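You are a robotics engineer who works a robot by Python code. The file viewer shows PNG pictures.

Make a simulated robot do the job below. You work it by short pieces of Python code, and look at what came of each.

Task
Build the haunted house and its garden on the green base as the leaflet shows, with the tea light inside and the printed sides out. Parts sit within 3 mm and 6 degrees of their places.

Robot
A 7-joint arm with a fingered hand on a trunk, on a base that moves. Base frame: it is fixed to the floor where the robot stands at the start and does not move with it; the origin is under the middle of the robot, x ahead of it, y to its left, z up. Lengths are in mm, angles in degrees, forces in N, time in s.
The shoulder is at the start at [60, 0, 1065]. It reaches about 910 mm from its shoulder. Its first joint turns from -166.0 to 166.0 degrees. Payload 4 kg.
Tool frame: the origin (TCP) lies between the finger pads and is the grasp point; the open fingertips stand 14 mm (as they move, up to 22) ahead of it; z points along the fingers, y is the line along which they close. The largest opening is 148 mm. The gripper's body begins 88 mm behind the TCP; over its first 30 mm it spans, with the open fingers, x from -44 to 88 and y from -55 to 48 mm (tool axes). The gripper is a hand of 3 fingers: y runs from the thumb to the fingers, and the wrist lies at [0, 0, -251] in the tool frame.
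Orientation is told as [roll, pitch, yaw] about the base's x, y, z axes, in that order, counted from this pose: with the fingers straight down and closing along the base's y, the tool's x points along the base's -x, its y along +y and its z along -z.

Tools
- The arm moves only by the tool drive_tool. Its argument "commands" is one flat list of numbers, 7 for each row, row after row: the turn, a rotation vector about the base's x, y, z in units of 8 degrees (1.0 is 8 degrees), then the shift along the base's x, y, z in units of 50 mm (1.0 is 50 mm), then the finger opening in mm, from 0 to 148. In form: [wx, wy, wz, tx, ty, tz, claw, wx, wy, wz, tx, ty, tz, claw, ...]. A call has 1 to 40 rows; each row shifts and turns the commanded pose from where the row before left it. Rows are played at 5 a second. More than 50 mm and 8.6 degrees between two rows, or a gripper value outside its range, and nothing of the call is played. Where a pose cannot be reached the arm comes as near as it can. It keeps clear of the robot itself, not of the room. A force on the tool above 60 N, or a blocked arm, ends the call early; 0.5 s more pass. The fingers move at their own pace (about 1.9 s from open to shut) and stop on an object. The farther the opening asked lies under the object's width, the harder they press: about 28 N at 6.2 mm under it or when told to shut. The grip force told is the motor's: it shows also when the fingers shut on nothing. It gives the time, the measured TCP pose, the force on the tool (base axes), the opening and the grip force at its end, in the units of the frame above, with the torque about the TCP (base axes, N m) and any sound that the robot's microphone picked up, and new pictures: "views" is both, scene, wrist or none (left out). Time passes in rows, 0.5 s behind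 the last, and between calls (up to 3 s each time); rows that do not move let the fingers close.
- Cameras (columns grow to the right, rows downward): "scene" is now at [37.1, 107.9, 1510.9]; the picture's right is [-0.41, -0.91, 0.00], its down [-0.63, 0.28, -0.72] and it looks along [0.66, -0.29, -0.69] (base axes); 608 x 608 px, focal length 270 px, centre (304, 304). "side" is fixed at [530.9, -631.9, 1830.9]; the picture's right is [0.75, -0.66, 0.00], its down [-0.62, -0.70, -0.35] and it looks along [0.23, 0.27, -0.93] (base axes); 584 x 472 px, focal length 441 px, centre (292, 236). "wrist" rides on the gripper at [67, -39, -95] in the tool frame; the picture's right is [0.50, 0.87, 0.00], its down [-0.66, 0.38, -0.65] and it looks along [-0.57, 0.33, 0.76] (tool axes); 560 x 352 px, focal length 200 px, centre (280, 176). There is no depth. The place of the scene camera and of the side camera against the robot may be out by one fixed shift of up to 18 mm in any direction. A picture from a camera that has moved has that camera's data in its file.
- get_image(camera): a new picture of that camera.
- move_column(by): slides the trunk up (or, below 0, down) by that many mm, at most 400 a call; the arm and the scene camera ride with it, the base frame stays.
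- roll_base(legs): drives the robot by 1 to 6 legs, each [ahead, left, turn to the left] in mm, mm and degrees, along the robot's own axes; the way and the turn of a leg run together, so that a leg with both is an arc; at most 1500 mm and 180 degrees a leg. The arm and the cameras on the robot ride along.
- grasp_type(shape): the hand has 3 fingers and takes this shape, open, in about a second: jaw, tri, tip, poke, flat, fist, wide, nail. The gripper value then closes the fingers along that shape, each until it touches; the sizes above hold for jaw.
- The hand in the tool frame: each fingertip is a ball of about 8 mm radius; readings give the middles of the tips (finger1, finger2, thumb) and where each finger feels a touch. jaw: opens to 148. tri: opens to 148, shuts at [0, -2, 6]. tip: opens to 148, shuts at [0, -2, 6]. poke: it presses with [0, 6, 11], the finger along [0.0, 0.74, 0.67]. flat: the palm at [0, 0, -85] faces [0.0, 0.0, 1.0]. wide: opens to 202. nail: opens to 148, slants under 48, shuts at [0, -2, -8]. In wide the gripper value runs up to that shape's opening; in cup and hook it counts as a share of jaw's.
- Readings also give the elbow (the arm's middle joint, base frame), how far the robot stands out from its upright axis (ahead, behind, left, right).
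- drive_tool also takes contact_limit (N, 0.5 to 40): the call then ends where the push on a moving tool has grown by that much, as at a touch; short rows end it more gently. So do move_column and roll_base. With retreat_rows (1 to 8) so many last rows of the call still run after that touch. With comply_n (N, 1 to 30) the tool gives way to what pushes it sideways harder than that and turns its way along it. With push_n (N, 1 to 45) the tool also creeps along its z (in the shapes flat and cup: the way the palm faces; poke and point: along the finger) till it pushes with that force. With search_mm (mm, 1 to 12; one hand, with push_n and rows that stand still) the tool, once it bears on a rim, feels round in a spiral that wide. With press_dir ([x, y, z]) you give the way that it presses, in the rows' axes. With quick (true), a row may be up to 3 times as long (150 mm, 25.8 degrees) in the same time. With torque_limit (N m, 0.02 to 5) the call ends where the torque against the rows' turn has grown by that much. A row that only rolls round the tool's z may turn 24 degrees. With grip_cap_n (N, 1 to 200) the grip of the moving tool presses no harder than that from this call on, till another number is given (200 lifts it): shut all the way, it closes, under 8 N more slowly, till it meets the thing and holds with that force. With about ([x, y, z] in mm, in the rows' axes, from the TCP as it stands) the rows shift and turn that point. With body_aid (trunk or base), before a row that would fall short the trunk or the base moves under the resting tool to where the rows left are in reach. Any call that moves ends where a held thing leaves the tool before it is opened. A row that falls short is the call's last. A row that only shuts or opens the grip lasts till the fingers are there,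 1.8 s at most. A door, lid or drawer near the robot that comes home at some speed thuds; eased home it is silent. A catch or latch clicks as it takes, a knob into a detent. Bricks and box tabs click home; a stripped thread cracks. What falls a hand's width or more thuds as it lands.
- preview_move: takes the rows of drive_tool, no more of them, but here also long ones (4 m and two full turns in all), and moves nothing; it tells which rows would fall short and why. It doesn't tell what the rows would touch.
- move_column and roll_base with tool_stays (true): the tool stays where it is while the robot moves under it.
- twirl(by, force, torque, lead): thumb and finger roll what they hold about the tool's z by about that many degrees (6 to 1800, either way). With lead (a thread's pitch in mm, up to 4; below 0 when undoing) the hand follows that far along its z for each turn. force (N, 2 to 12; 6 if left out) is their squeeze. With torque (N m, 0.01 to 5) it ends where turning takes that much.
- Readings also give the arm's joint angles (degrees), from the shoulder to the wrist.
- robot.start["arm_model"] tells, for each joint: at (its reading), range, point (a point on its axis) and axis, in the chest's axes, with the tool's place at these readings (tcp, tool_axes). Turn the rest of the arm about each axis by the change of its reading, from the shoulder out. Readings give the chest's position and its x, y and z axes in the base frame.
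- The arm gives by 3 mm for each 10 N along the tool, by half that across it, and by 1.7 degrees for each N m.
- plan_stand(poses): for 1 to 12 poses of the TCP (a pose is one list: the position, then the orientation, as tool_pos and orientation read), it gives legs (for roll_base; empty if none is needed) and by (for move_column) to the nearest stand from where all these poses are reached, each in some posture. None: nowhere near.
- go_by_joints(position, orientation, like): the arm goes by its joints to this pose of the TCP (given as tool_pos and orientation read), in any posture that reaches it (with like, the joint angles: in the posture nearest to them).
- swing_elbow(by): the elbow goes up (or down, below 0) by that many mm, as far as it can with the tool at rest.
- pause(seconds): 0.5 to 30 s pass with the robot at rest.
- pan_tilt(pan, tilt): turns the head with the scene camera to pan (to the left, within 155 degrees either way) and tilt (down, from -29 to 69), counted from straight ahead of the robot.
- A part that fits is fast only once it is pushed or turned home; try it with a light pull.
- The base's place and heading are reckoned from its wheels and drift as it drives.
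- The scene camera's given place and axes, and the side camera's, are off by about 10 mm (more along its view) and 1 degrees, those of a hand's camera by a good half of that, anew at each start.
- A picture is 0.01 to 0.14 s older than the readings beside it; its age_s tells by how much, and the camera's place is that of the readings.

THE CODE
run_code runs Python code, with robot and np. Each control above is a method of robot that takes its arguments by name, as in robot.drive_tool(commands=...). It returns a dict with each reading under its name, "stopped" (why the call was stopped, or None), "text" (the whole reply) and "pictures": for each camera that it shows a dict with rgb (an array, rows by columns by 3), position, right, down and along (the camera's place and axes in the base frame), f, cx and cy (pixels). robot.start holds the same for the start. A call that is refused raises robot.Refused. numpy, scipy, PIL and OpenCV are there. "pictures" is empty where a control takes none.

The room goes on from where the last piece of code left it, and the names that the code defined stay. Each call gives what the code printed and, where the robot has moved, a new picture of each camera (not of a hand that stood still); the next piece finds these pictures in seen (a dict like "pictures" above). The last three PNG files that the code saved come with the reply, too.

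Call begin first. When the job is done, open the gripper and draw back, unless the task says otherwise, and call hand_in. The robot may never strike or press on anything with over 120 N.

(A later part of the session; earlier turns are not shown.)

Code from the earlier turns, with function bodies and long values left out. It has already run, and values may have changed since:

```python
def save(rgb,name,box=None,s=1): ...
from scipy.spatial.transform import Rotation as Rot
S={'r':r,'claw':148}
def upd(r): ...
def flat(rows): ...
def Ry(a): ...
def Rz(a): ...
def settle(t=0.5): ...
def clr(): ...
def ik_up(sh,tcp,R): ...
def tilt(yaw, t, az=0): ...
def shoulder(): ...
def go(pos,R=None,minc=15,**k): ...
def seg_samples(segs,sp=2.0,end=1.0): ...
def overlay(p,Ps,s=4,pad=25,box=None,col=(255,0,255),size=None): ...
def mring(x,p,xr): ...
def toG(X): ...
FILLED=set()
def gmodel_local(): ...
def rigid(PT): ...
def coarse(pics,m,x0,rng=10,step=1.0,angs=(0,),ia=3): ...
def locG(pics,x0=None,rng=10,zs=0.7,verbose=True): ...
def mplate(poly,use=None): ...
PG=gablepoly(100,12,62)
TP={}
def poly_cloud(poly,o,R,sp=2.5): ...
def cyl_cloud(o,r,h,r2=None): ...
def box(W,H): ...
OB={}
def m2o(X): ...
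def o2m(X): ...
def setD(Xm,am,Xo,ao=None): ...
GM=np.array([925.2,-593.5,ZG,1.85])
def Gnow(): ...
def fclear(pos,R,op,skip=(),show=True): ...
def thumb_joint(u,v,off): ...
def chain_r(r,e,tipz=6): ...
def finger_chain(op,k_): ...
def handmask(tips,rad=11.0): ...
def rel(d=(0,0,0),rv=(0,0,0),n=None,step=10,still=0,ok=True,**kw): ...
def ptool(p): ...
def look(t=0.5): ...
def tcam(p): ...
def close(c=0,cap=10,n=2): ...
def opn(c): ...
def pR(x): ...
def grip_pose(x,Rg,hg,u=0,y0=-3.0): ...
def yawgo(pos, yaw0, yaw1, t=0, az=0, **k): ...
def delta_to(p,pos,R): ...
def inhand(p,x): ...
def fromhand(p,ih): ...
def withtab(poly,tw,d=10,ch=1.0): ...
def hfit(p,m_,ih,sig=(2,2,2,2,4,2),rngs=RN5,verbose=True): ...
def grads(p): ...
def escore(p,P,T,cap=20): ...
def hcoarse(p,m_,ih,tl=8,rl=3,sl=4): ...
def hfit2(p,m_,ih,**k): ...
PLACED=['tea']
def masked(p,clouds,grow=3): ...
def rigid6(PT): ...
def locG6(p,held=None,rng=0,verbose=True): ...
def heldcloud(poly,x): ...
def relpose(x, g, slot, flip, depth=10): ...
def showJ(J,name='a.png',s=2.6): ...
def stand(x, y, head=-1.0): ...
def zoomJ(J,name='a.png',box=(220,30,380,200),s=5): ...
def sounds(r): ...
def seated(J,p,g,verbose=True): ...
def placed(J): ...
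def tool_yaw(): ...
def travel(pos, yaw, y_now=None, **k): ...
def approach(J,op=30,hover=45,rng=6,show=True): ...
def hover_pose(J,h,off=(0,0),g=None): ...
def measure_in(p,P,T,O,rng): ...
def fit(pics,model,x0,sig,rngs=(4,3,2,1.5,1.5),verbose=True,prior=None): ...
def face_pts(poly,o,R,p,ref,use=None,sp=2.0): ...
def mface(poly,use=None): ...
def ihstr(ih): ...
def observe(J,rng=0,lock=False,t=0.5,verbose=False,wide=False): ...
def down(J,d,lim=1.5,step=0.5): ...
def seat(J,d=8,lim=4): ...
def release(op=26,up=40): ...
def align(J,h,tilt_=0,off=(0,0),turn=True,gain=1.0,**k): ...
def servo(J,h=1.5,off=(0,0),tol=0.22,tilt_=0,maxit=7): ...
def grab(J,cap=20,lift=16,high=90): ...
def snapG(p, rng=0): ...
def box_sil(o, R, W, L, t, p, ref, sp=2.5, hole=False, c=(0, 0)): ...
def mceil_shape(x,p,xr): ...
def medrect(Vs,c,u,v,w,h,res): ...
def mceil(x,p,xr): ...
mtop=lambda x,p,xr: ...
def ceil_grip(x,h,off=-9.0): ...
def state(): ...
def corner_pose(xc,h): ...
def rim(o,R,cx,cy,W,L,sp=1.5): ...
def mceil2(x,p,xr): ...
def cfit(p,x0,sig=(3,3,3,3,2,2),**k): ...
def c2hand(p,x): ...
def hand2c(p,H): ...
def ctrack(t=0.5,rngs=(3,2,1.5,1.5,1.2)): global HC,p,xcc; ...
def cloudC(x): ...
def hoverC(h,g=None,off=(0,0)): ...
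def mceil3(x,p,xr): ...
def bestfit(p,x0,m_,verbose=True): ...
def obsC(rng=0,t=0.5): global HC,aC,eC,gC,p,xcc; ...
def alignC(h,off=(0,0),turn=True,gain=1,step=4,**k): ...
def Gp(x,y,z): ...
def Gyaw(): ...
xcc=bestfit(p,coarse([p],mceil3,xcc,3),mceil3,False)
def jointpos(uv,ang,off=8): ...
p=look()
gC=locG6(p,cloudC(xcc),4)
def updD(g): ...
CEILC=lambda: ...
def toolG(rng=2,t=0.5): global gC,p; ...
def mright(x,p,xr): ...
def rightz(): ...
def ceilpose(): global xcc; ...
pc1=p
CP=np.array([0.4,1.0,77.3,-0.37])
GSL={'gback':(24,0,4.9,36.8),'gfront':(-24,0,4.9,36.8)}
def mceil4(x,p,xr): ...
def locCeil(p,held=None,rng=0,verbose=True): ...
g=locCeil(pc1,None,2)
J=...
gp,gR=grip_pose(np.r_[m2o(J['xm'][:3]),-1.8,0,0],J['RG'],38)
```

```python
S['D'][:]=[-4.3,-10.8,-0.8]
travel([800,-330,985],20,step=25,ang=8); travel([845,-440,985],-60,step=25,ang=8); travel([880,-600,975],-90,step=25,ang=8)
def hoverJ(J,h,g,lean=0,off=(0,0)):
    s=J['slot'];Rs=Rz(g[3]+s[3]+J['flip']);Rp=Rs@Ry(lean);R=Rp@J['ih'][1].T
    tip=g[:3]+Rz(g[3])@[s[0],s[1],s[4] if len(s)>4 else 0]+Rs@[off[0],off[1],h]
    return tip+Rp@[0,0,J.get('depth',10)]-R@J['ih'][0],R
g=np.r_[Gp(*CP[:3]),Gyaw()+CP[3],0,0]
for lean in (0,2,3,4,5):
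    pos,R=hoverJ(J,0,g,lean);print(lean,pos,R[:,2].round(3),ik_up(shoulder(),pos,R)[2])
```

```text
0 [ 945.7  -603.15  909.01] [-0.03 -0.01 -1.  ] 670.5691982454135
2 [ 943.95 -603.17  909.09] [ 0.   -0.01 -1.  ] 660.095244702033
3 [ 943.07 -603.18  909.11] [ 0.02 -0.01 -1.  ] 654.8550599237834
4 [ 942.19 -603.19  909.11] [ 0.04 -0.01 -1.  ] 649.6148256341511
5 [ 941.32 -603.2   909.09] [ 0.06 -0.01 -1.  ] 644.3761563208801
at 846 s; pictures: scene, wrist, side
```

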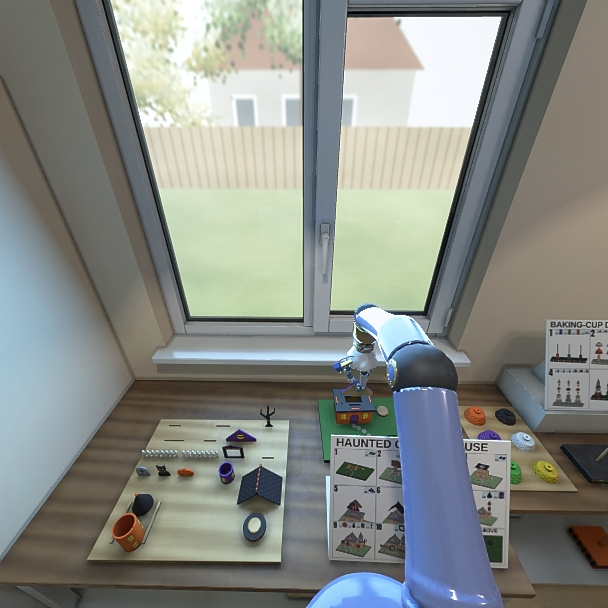

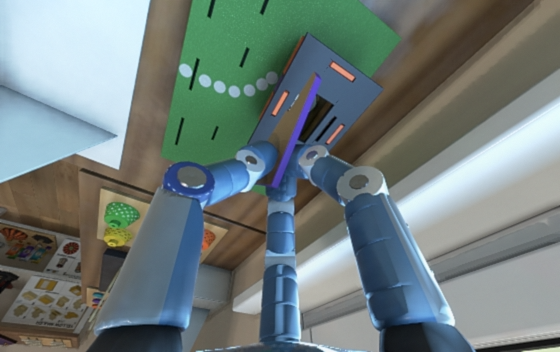

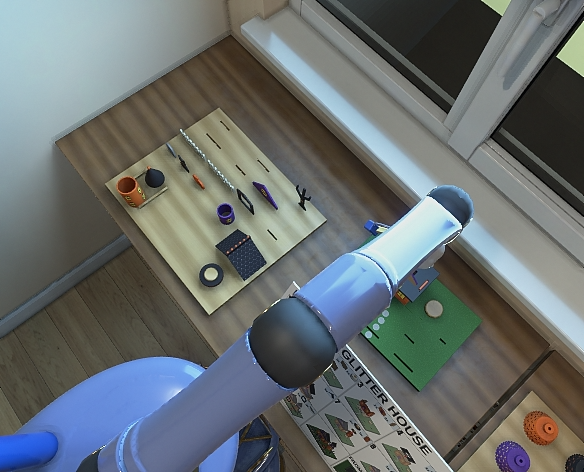

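```python
pos,R=hoverJ(J,22,g,3.2); go(pos,R,step=12)
observe(J,rng=6,verbose=True); print(ihstr(J['ih']))
showJ(J); zoomJ(J,'b.png',box=(220,30,380,200),s=4.5)
```

```text
C [ 920.52 -606.97  858.19    0.67    0.01   -0.03] sd [0.04 0.06 0.15 0.07] n 298 inl 0.74 med 0.13
tab: across 2.75 along -1.80 up 23.29 | yaw -0.08 tilt 3.40 roll 0.11 | dev [-0.52  0.47 -1.24] inl 0.99 | G n 298 inl 0.74 F [-0.02, 0.24, -0.16]
in hand [-0.34 -1.79 43.29] tilt -1.80 roll -0.67 yaw -0.09
Traceback (most recent call last):
  File "code114", line 3, in <module>
    showJ(J); zoomJ(J,'b.png',box=(220,30,380,200),s=4.5)
    ~~~~~^^^
  File "code53", line 44, in showJ
    p=J['p'];P=[J['m'](J['x'],p,J['x'])[0],J.get('gm',lambda:rigid6(gmodel_local()))()(J['g'],p,None)[0]]
                                           ~~~~~~~~~~~~~~~~~~~~~~~~~~~~~~~~~~~~~~~~~~~^^^^^^^^^^^^^^^
  File "code111", line 5, in mceil4
    o=np.array(x[:3]);R=pR(x);ref=(np.array(xr[:3]),pR(xr))
                                            ~~^^^^
TypeError: 'NoneType' object is not subscriptable
at 849 s; pictures: scene, wrist, side
```

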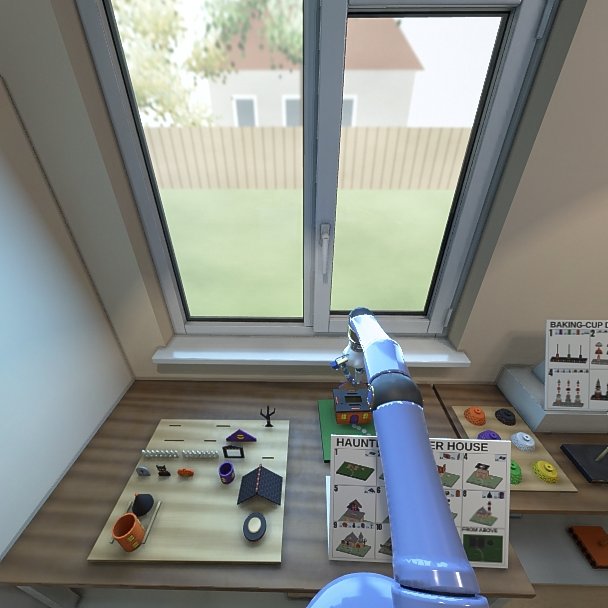

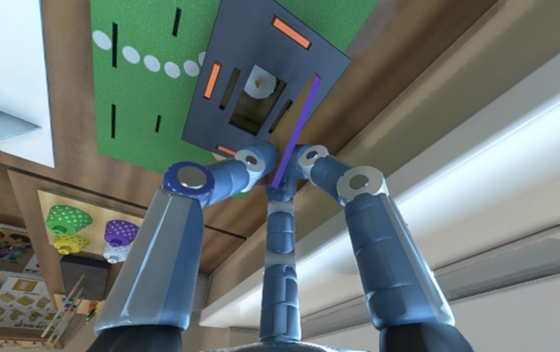

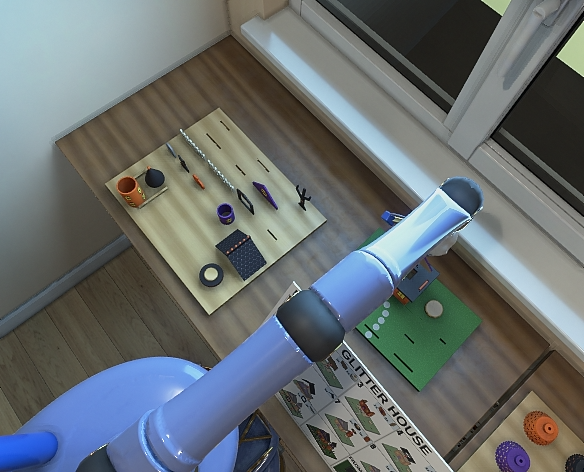

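```python
J['gm']=lambda:(lambda x,p,xr:mceil4(x,p,x))
align(J,8,tilt_=3.6); observe(J,lock=True,verbose=True)
zoomJ(J,'b.png',box=(190,10,370,200),s=4.2)
```

```text
lock in hand [-0.63 -1.01 44.42] tilt -1.63 roll -0.14 yaw -0.03 inl 0.96 n 105 moved [-0.72  0.37 -1.14]
C [ 919.29 -606.6   857.49    0.68    0.02   -0.05] sd [0.04 0.06 0.13 0.07] n 279 inl 0.77 med 0.10
tab: across -0.51 along 0.28 up 6.63 | yaw -0.01 tilt 3.08 roll 0.51 | dev [-0.72  0.37 -1.14] inl 0.96 | G n 279 inl 0.77 F [-0.29, 0.08, -0.19]
at 850 s; pictures: scene, wrist, side, b.png
```

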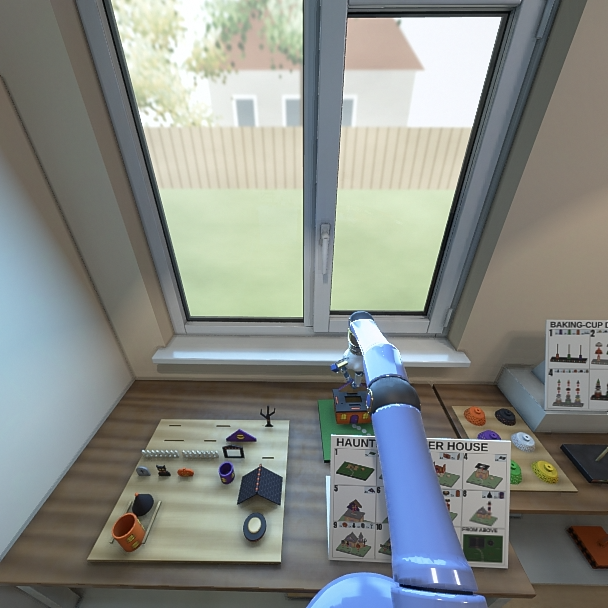

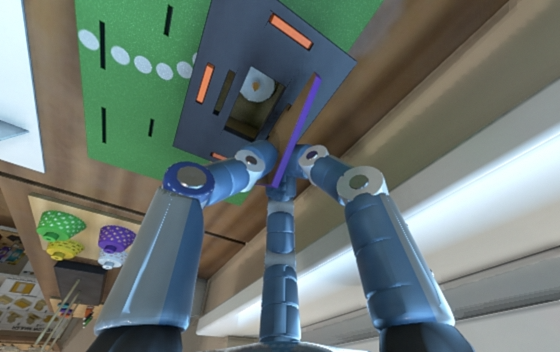

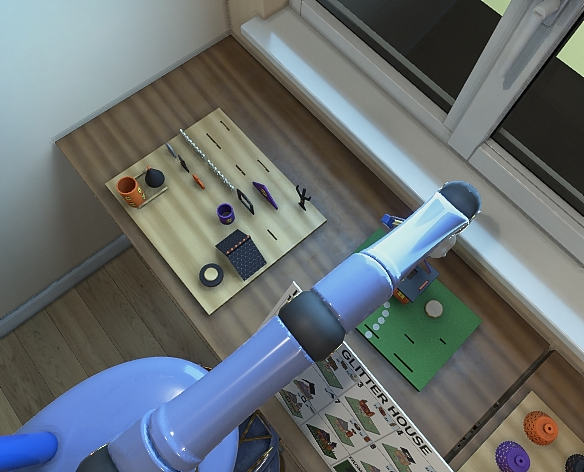

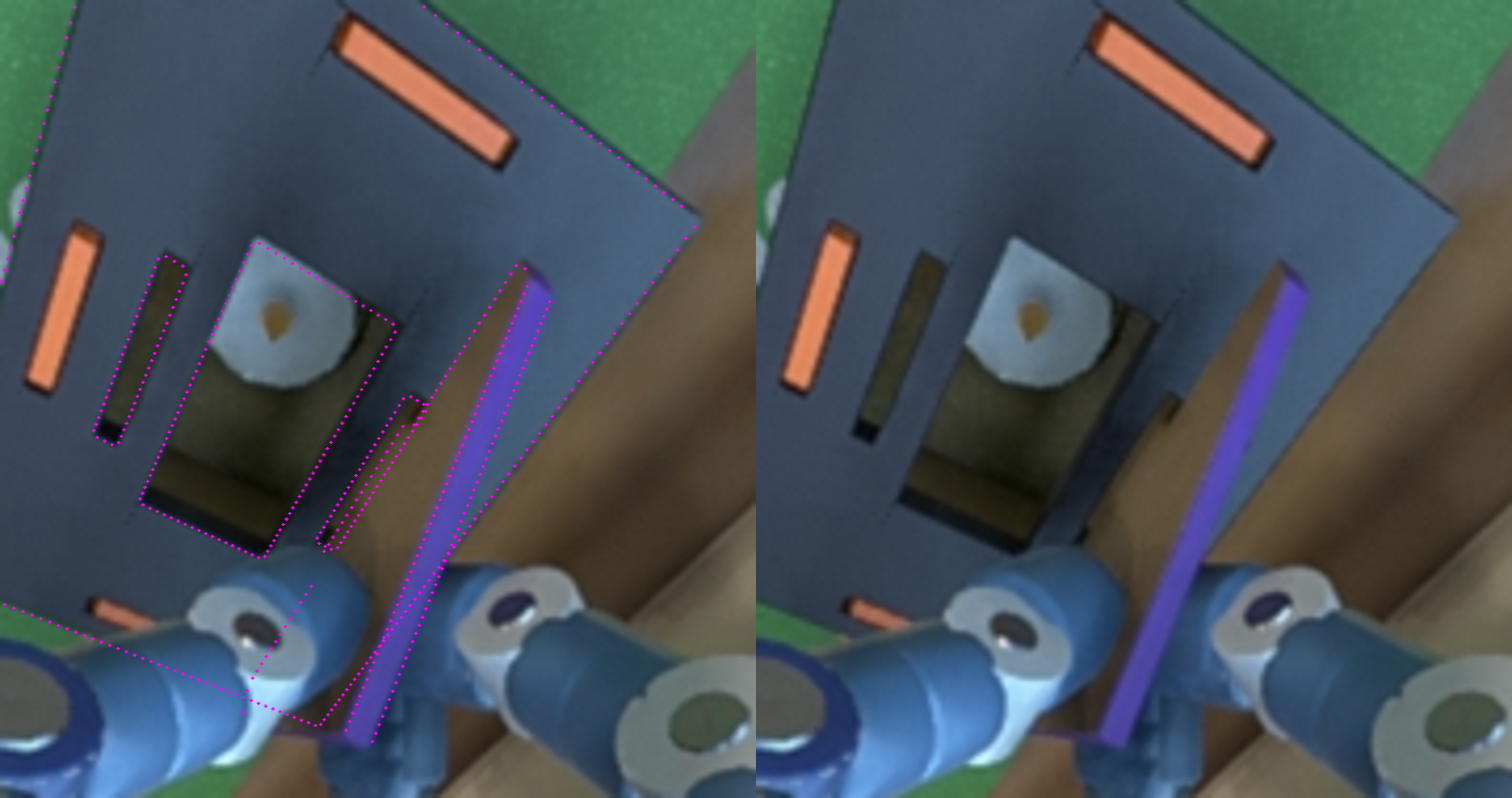

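```python
ok=servo(J,h=2.0,tilt_=3.2); print(ok)
if ok or (abs(J['e'][0])<0.35 and abs(J['e'][1])<0.7):
    down(J,6)
zoomJ(J,'b.png',box=(190,10,370,200),s=4.2)
```

```text
tab: across -0.17 along -0.17 up 3.97 | yaw -0.03 tilt 3.21 roll 0.07 | dev [ 0.57  1.17 -1.16] inl 0.97 | G n 265 inl 0.82 F [0.31, 0.28, -0.09]
tab: across -0.29 along -0.23 up 1.65 | yaw -0.02 tilt 3.23 roll 0.11 | dev [ 0.02  0.43 -1.3 ] inl 0.99 | G n 264 inl 0.81 F [-0.12, -0.2, -0.19]
tab: across 0.59 along 0.78 up 1.33 | yaw -0.02 tilt 3.20 roll 0.07 | dev [-0.02  0.72 -0.96] inl 0.92 | G n 252 inl 0.85 F [-0.37, 0.03, -0.36]
tab: across 0.40 along -0.30 up 1.90 | yaw -0.03 tilt 3.17 roll 0.06 | dev [-0.11  0.36 -1.25] inl 0.97 | G n 259 inl 0.83 F [0.05, 0.09, 0.15]
tab: across -0.33 along 0.33 up 1.68 | yaw -0.02 tilt 3.25 roll 0.02 | dev [ 0.09  0.55 -1.3 ] inl 1.00 | G n 264 inl 0.80 F [-0.35, 0.06, -0.03]
tab: across -0.34 along 0.34 up 1.61 | yaw -0.03 tilt 3.24 roll 0.02 | dev [ 0.1   0.54 -1.26] inl 0.99 | G n 266 inl 0.82 F [0.01, -0.06, 0.04]
tab: across -0.50 along 0.28 up 2.24 | yaw -0.03 tilt 3.20 roll 0.10 | dev [ 0.49  1.16 -1.19] inl 0.97 | G n 271 inl 0.79 F [-0.13, -0.09, 0.28]
False
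at 857 s; pictures: scene, wrist, side, b.png
```

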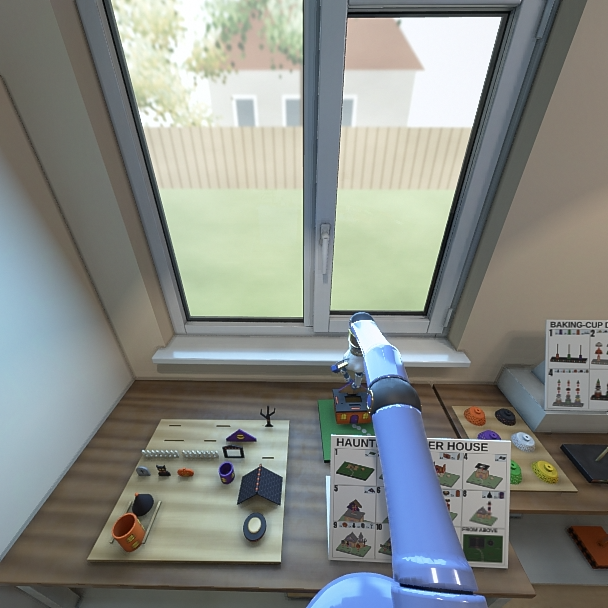

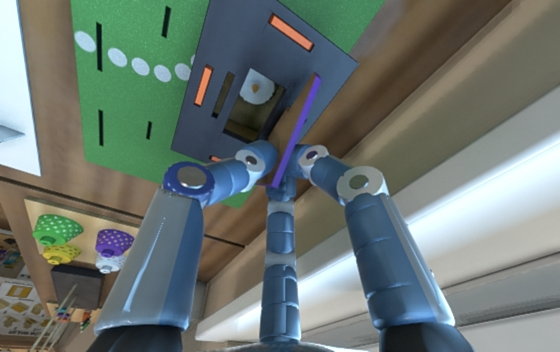

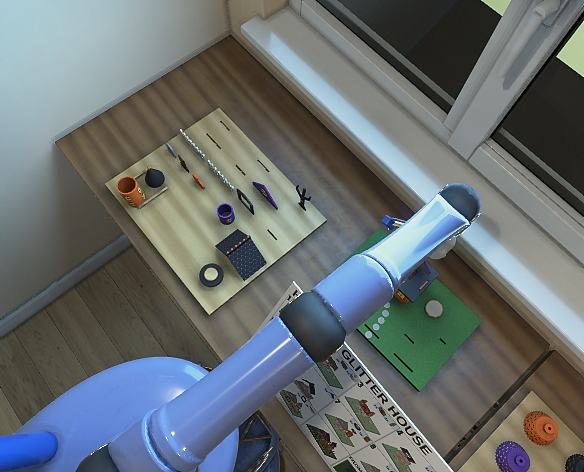

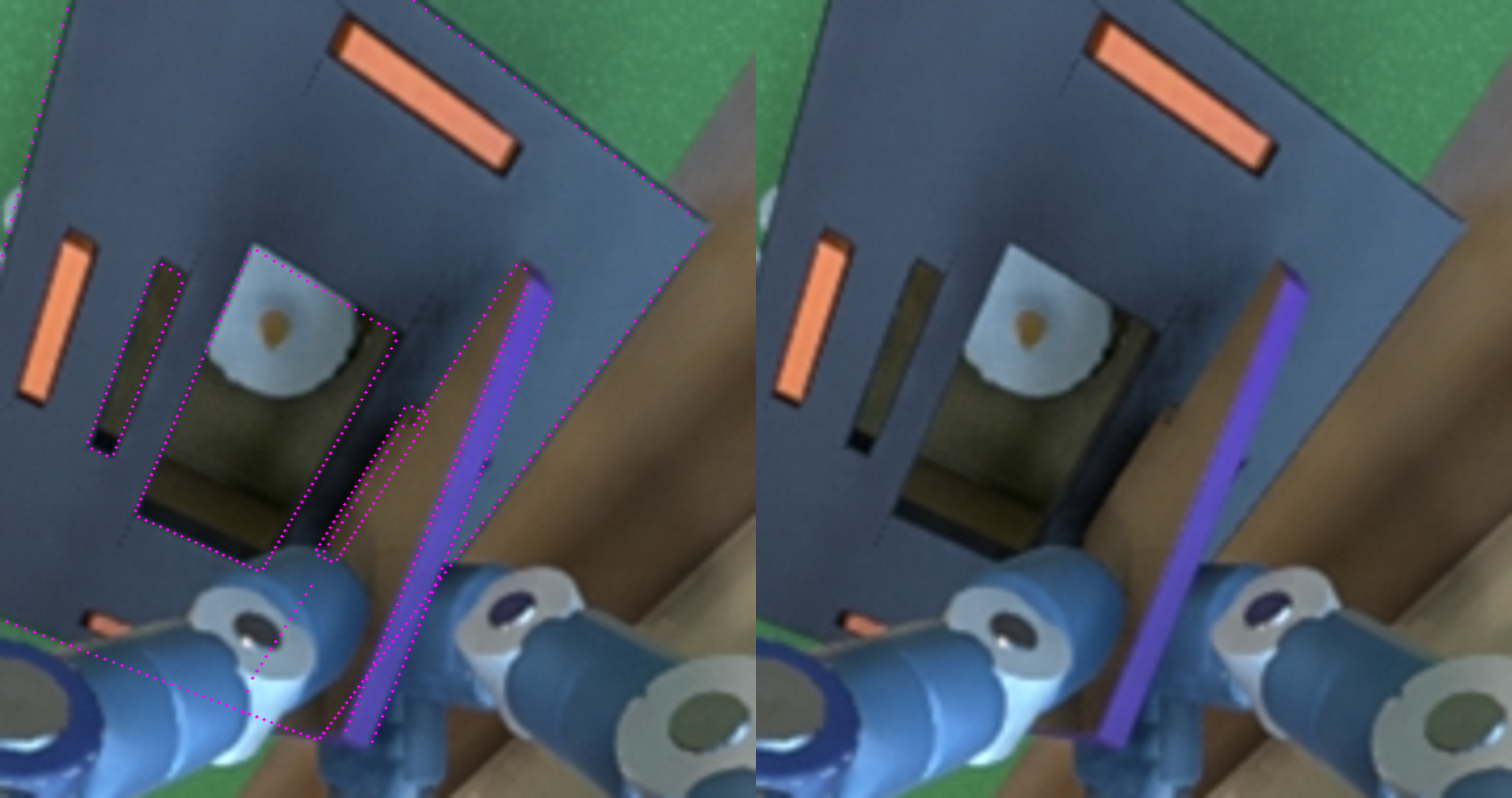

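```python
rel(J['Rs']@[0.4,-0.1,-1.2],n=2); observe(J)
if abs(J['e'][0])<0.5: down(J,5)
zoomJ(J,'b.png',box=(190,10,370,200),s=4.2)
```

```text
tab: across -0.25 along -0.31 up 1.47 | yaw -0.03 tilt 3.19 roll 0.07 | dev [-0.05  0.4  -1.3 ] inl 0.97 | G n 265 inl 0.82 F [0.09, 0.15, -0.17]
tab: across -0.43 along -0.58 up -3.76 | yaw -0.35 tilt 3.20 roll 0.05 | dev [-1.15 -0.69 -1.08] inl 0.94 | G n 257 inl 0.84 F [0.81, 0.25, -0.05]
at 861 s; pictures: scene, wrist, side, b.png
```

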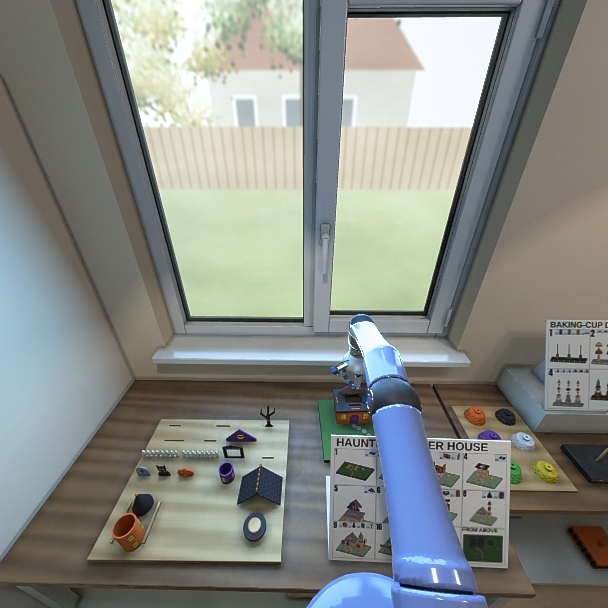

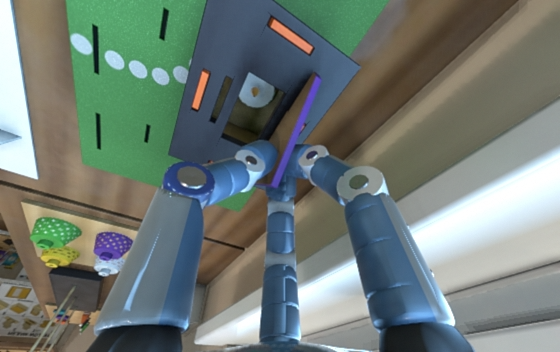

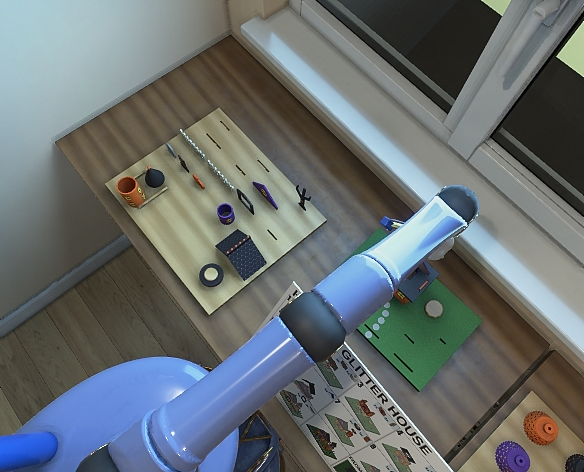

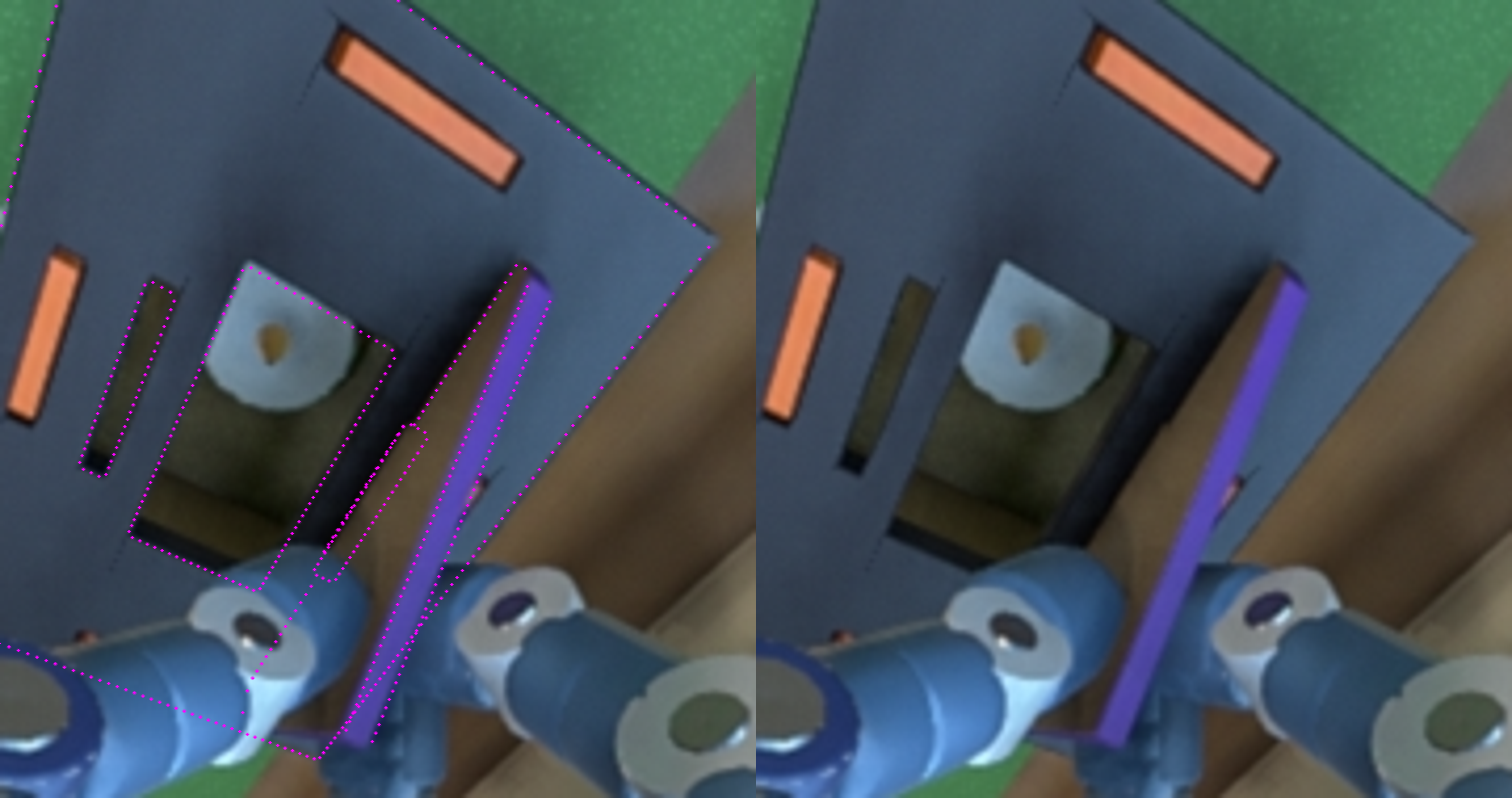

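```python
r=rel([0.6,0,-6],step=0.5,contact_limit=3);print(sounds(r));observe(J)
if J['e'][2]<-6:
    release(26,40)
    p=look();g=locCeil(p,heldcloud(PG,J['x']),2);x,m_=seated(J,p,g)
    save(overlay(p,[m_(x,p,x)[0],mceil4(g,p,g)[0]],s=4,box=[170,0,400,220]),'b.png')
```

```text
STOP stopped in row 13: the force on the tool changed by as much as was asked; the commanded pose now lies on the row's line, as far along as the tool got
[]
tab: across -0.55 along -0.26 up -7.08 | yaw -0.31 tilt 3.32 roll 0.06 | dev [-1.98 -1.21 -0.82] inl 0.88 | G n 251 inl 0.87 F [0.46, 0.17, 1.67]
C [ 920.55 -606.53  858.17    1.02    0.05   -0.04] sd [0.04 0.07 0.14 0.07] n 323 inl 0.85 med 0.11
gback seated: offset [-0.5   0.13 -0.  ] angles [-0.01  6.34  0.32] inl 0.93 n 67
at 870 s; pictures: scene, wrist, side, b.png
```

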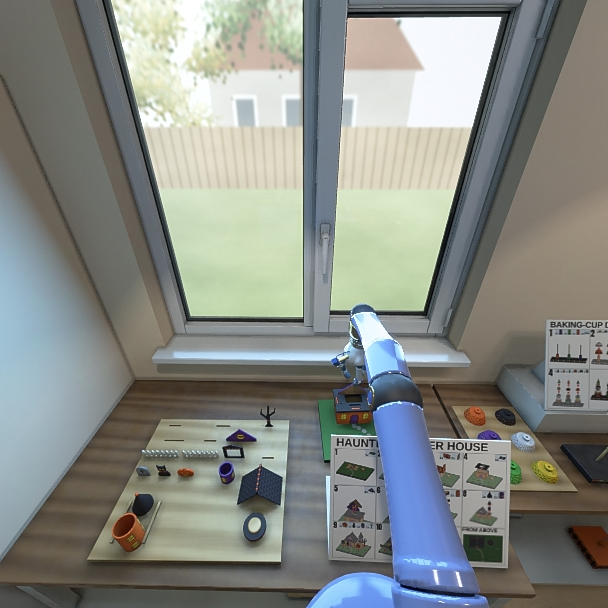

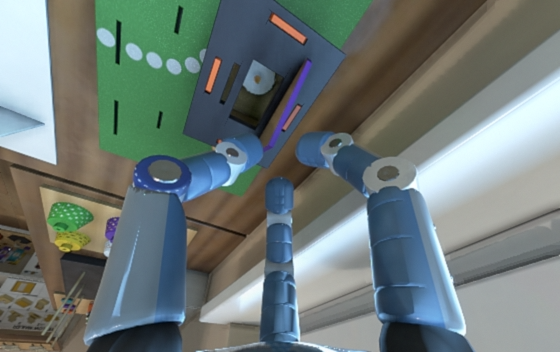

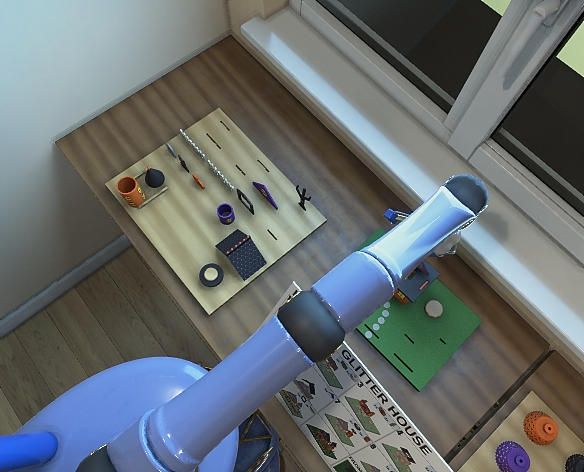

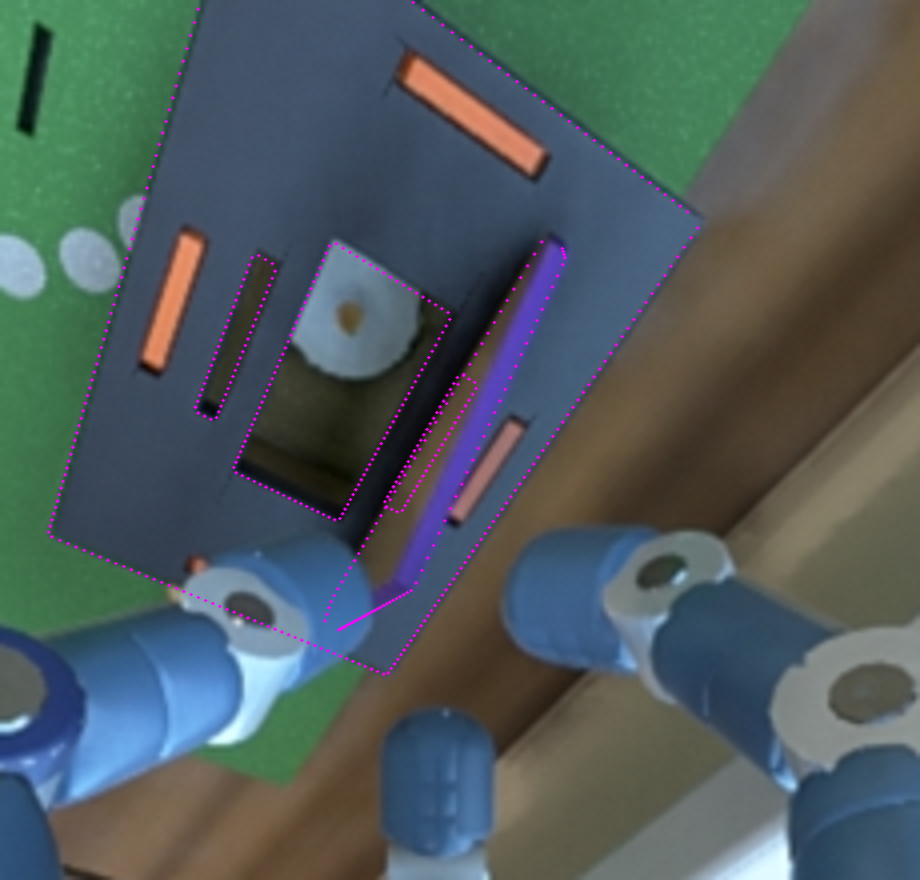

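```python
placed_done=False
def upright(J,g,p,hg=38,yaw=-90,lean=3.0,c=9.5,y0=-3.2,op=26):
    s=J['slot'];R=tilt(yaw+g[3],lean)
    pt=g[:3]+Rz(g[3])@[s[0],s[1],(s[4] if len(s)>4 else 0)+hg];pos=pt-R@[0,y0,6]
    d,rv=delta_to(p,pos,R);print(d,rv,ik_up(shoulder(),pos,R)[2])
    rel([0,0,0],rv);rel(d,step=4,contact_limit=3,ok=False)
    p=look();g=J['loc'](p,None,0,False);pt=g[:3]+Rz(g[3])@[s[0],s[1],(s[4] if len(s)>4 else 0)+hg];pos=pt-R@[0,y0,6];d,rv=delta_to(p,pos,R);print(d)
    if np.hypot(*d[:2])>0.5: rel([d[0],d[1],0])
    upd(robot.drive_tool(commands=flat([[0]*6+[k] for k in np.linspace(op,c,8)]+[[0]*6+[c]]*4)));S['claw']=c;settle(0.5);state()
    upd(robot.drive_tool(commands=flat([[0]*6+[k] for k in np.linspace(c+3.2,op,6)])));S['claw']=op;settle(0.5)
    rel([0,0,40],step=5)
FILLED.add('gback');PLACED.append('gback');OB['gback']=poly_cloud(PG,GM[:3]+Rz(GM[3])@[24.2,1,77.3],Rz(GM[3]+180))
upright(J,g,p)
p=look();g=locCeil(p,None,2);x,m_=seated(J,p,g)
save(overlay(p,[m_(x,p,x)[0],mceil4(g,p,g)[0]],s=4,box=[170,0,400,220]),'b.png')
```

```text
[  3.55  -1.79 -39.72] [ 0.22 -1.48  0.26] 651.5629391752581
[-0.09  0.37 -0.1 ]
open 14.0 gf 20.2 tips [[5.0, 3.3, 2.4], [-4.6, 3.9, 1.8], [-0.5, -10.5, 2.4]] ['touch: [-, -, [0.3, -6.3, 3.1]]'] F [0.19, -0.17, 0.16] []
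C [ 919.63 -607.15  857.06    0.97    0.07   -0.04] sd [0.04 0.07 0.15 0.07] n 297 inl 0.77 med 0.13
gback seated: offset [-0.47 -0.07  0.19] angles [-0.18  0.02  0.2 ] inl 0.92 n 72
at 882 s; pictures: scene, wrist, side, b.png
```

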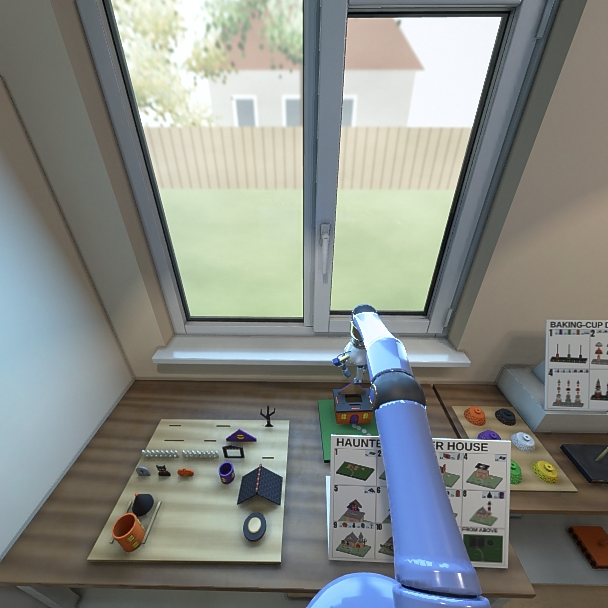

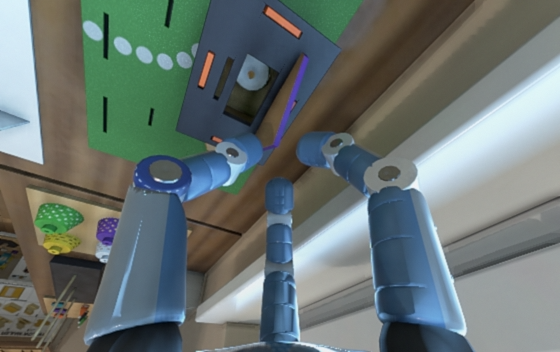

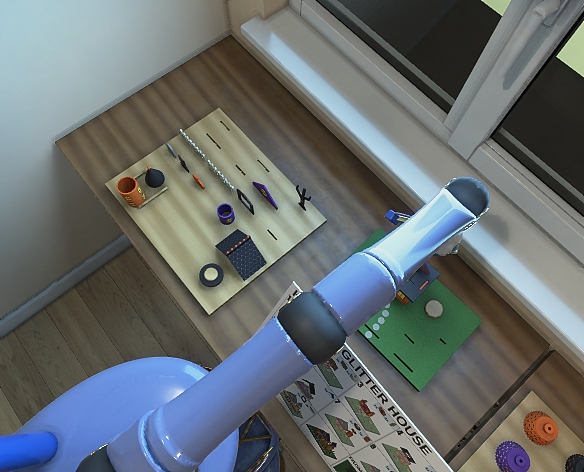

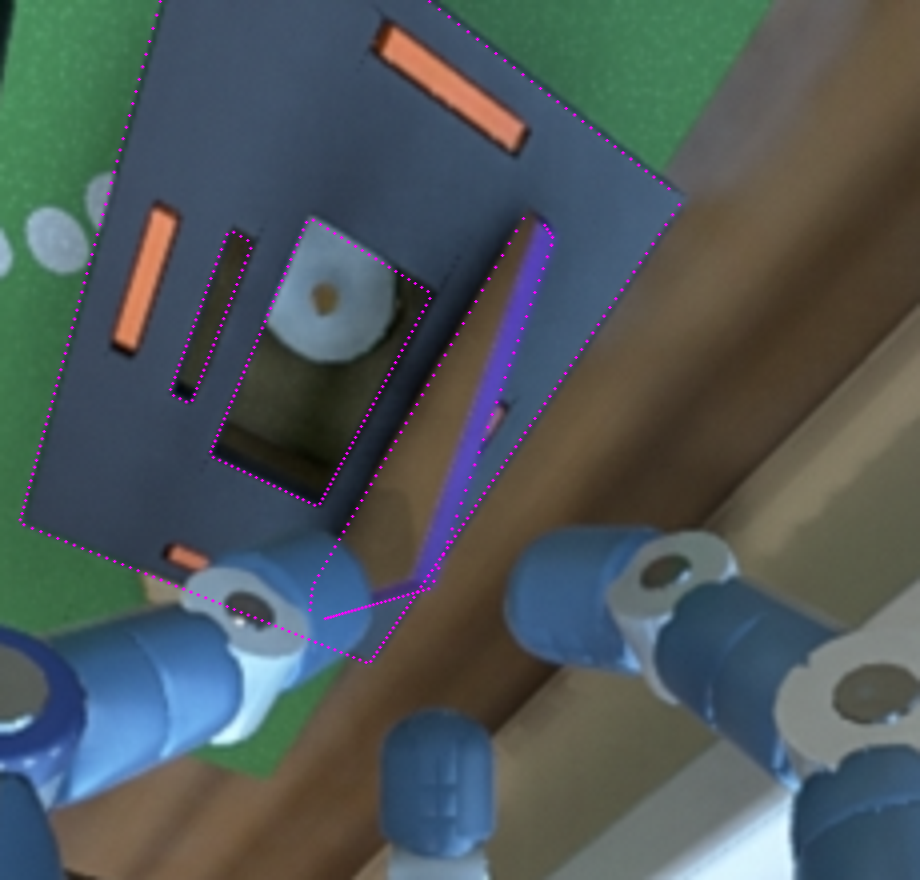

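```python
go([900,-600,985],tilt(-90,0),step=20); go([840,-420,975],step=30); go([815,-240,930],step=30)
J=dict(name='gfront',key='gable1',xm=TP['gable1'],poly0=PG,poly=withtab(PG,36,7),RG=tilt(-90,0),hg=38,slot=(-24,0,36.8,0,0),flip=0,loc=locCeil,depth=7,gm=lambda:(lambda x,p,xr:mceil4(x,p,x)))
S['D'][:]=[-0.8,-9.7,-0.73]
approach(J,rng=6)
```

```text
finger clearance {'gate': 6.1, 'tree': 17.8, 'purple': 50.2, 'fenceB': 57.6}
fit [ 826.81 -224.67  776.72   -1.88    0.05    0.04] sd [0.16 0.29 0.43 0.19 0.19 0.19] n 83 inl 0.95 med 0.07
at 888 s; pictures: scene, wrist, side, a.png
```

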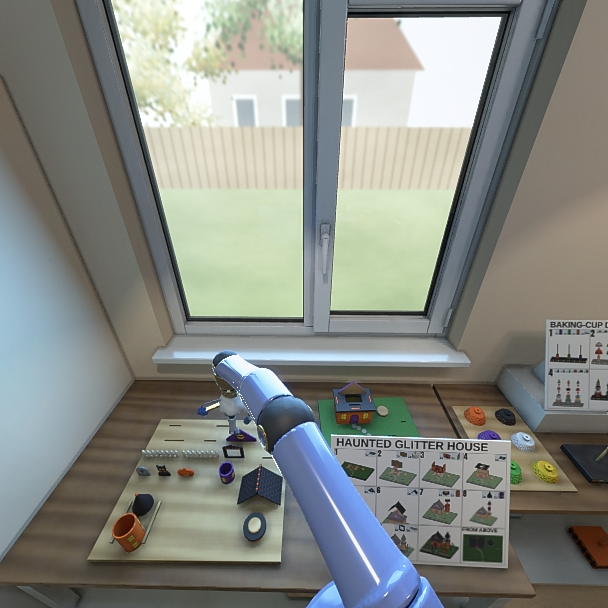

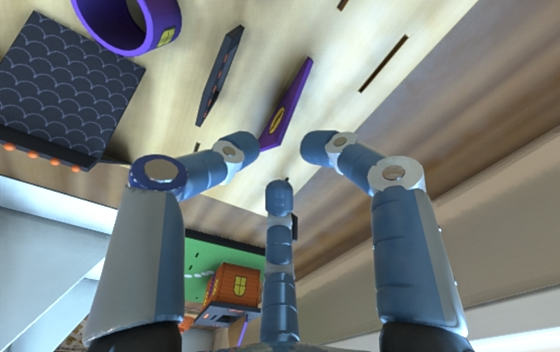

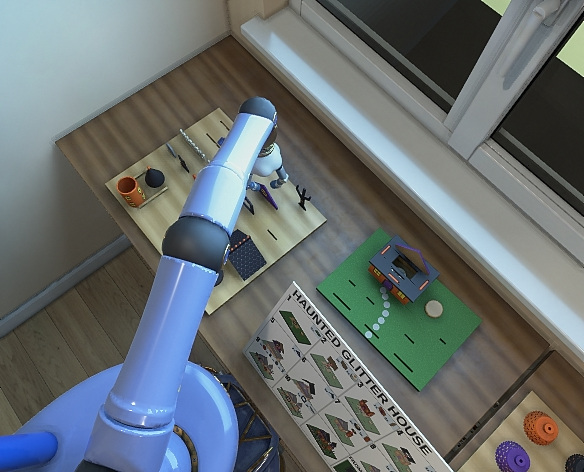

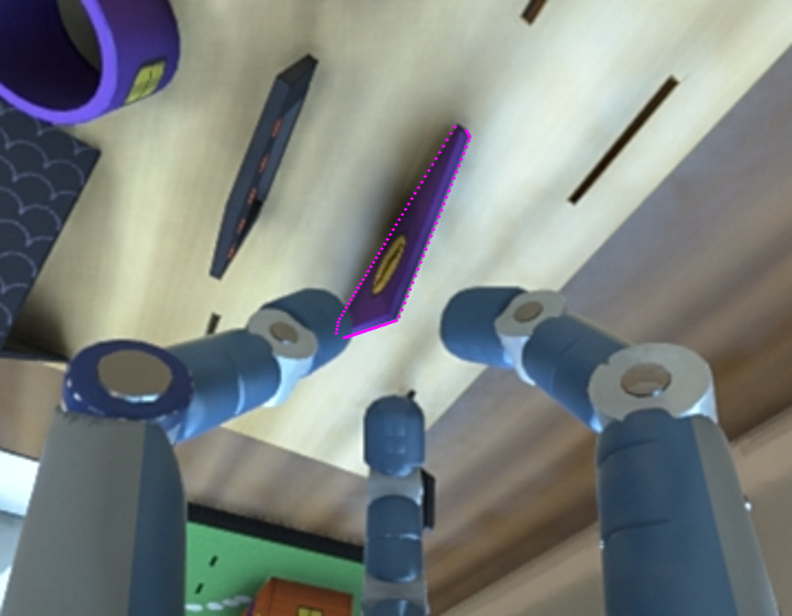

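```python
opn(24); grab(J); state()
ihA=J['ih']; m2=mplate(J['poly']); x,ihB=hfit(J['p'],m2,inhand(J['p1'],J['x1']),sig=(1.5,1.5,1.5,1.5,2,1.5),rngs=(4,3,2,1.5,1.5))
save(overlay(J['p'],m2(x,J['p'],x)[0],s=5,box=[220,40,380,210]),'a.png')
```

```text
drift [ -0.02 -12.32  -0.73]
fit [ 825.84 -223.28  776.51   -1.93   -0.11    0.05] sd [0.21 0.22 0.3  0.25 0.25 0.18] n 60 inl 0.90 med 0.05
fit [ 826.79 -223.61  776.85   -1.89   -0.13    0.05] sd [0.18 0.23 0.31 0.2  0.25 0.19] n 62 inl 0.90 med 0.06
left [-0.06 -0.37 -0.48] [-0.24  0.03  0.14]
open 1.7 gf 19.6 tips [[5.1, 3.7, 5.3], [-4.8, 4.1, 5.0], [-0.3, -9.5, 6.6]] F [-0.55, -0.11, 0.24] ['touch: [-, -, [0.1, -5.0, 6.0]]']
in hand [-0.57 -2.87 44.48] tilt -0.11 roll 0.20 yaw -0.14
fit [ 828.21 -223.91  881.86   -1.63   -0.46   -0.19] sd [0.36 0.73 1.38 0.44 0.44 1.4 ] n 106 inl 1.00 med 0.16
   in hand [-1.07 -1.43 45.46] tilt -0.43 roll 0.43 yaw -0.32
open 1.9 gf 19.4 tips [[5.1, 3.7, 5.3], [-4.1, 3.9, 5.2], [-0.3, -9.5, 6.6]] ['touch: [-, -, [0.8, -4.8, 5.7]]'] F [-0.01, -0.1, -0.01] []
fit [ 827.86 -223.27  883.33   -1.47   -0.95    0.1 ] sd [0.21 0.32 0.52 0.42 0.33 1.22] n 47 inl 1.00 med 0.03
   in hand [-0.44 -1.81 44.  ] tilt -0.92 roll 0.14 yaw -0.48
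at 903 s; pictures: scene, wrist, side, b.png, a.png
```

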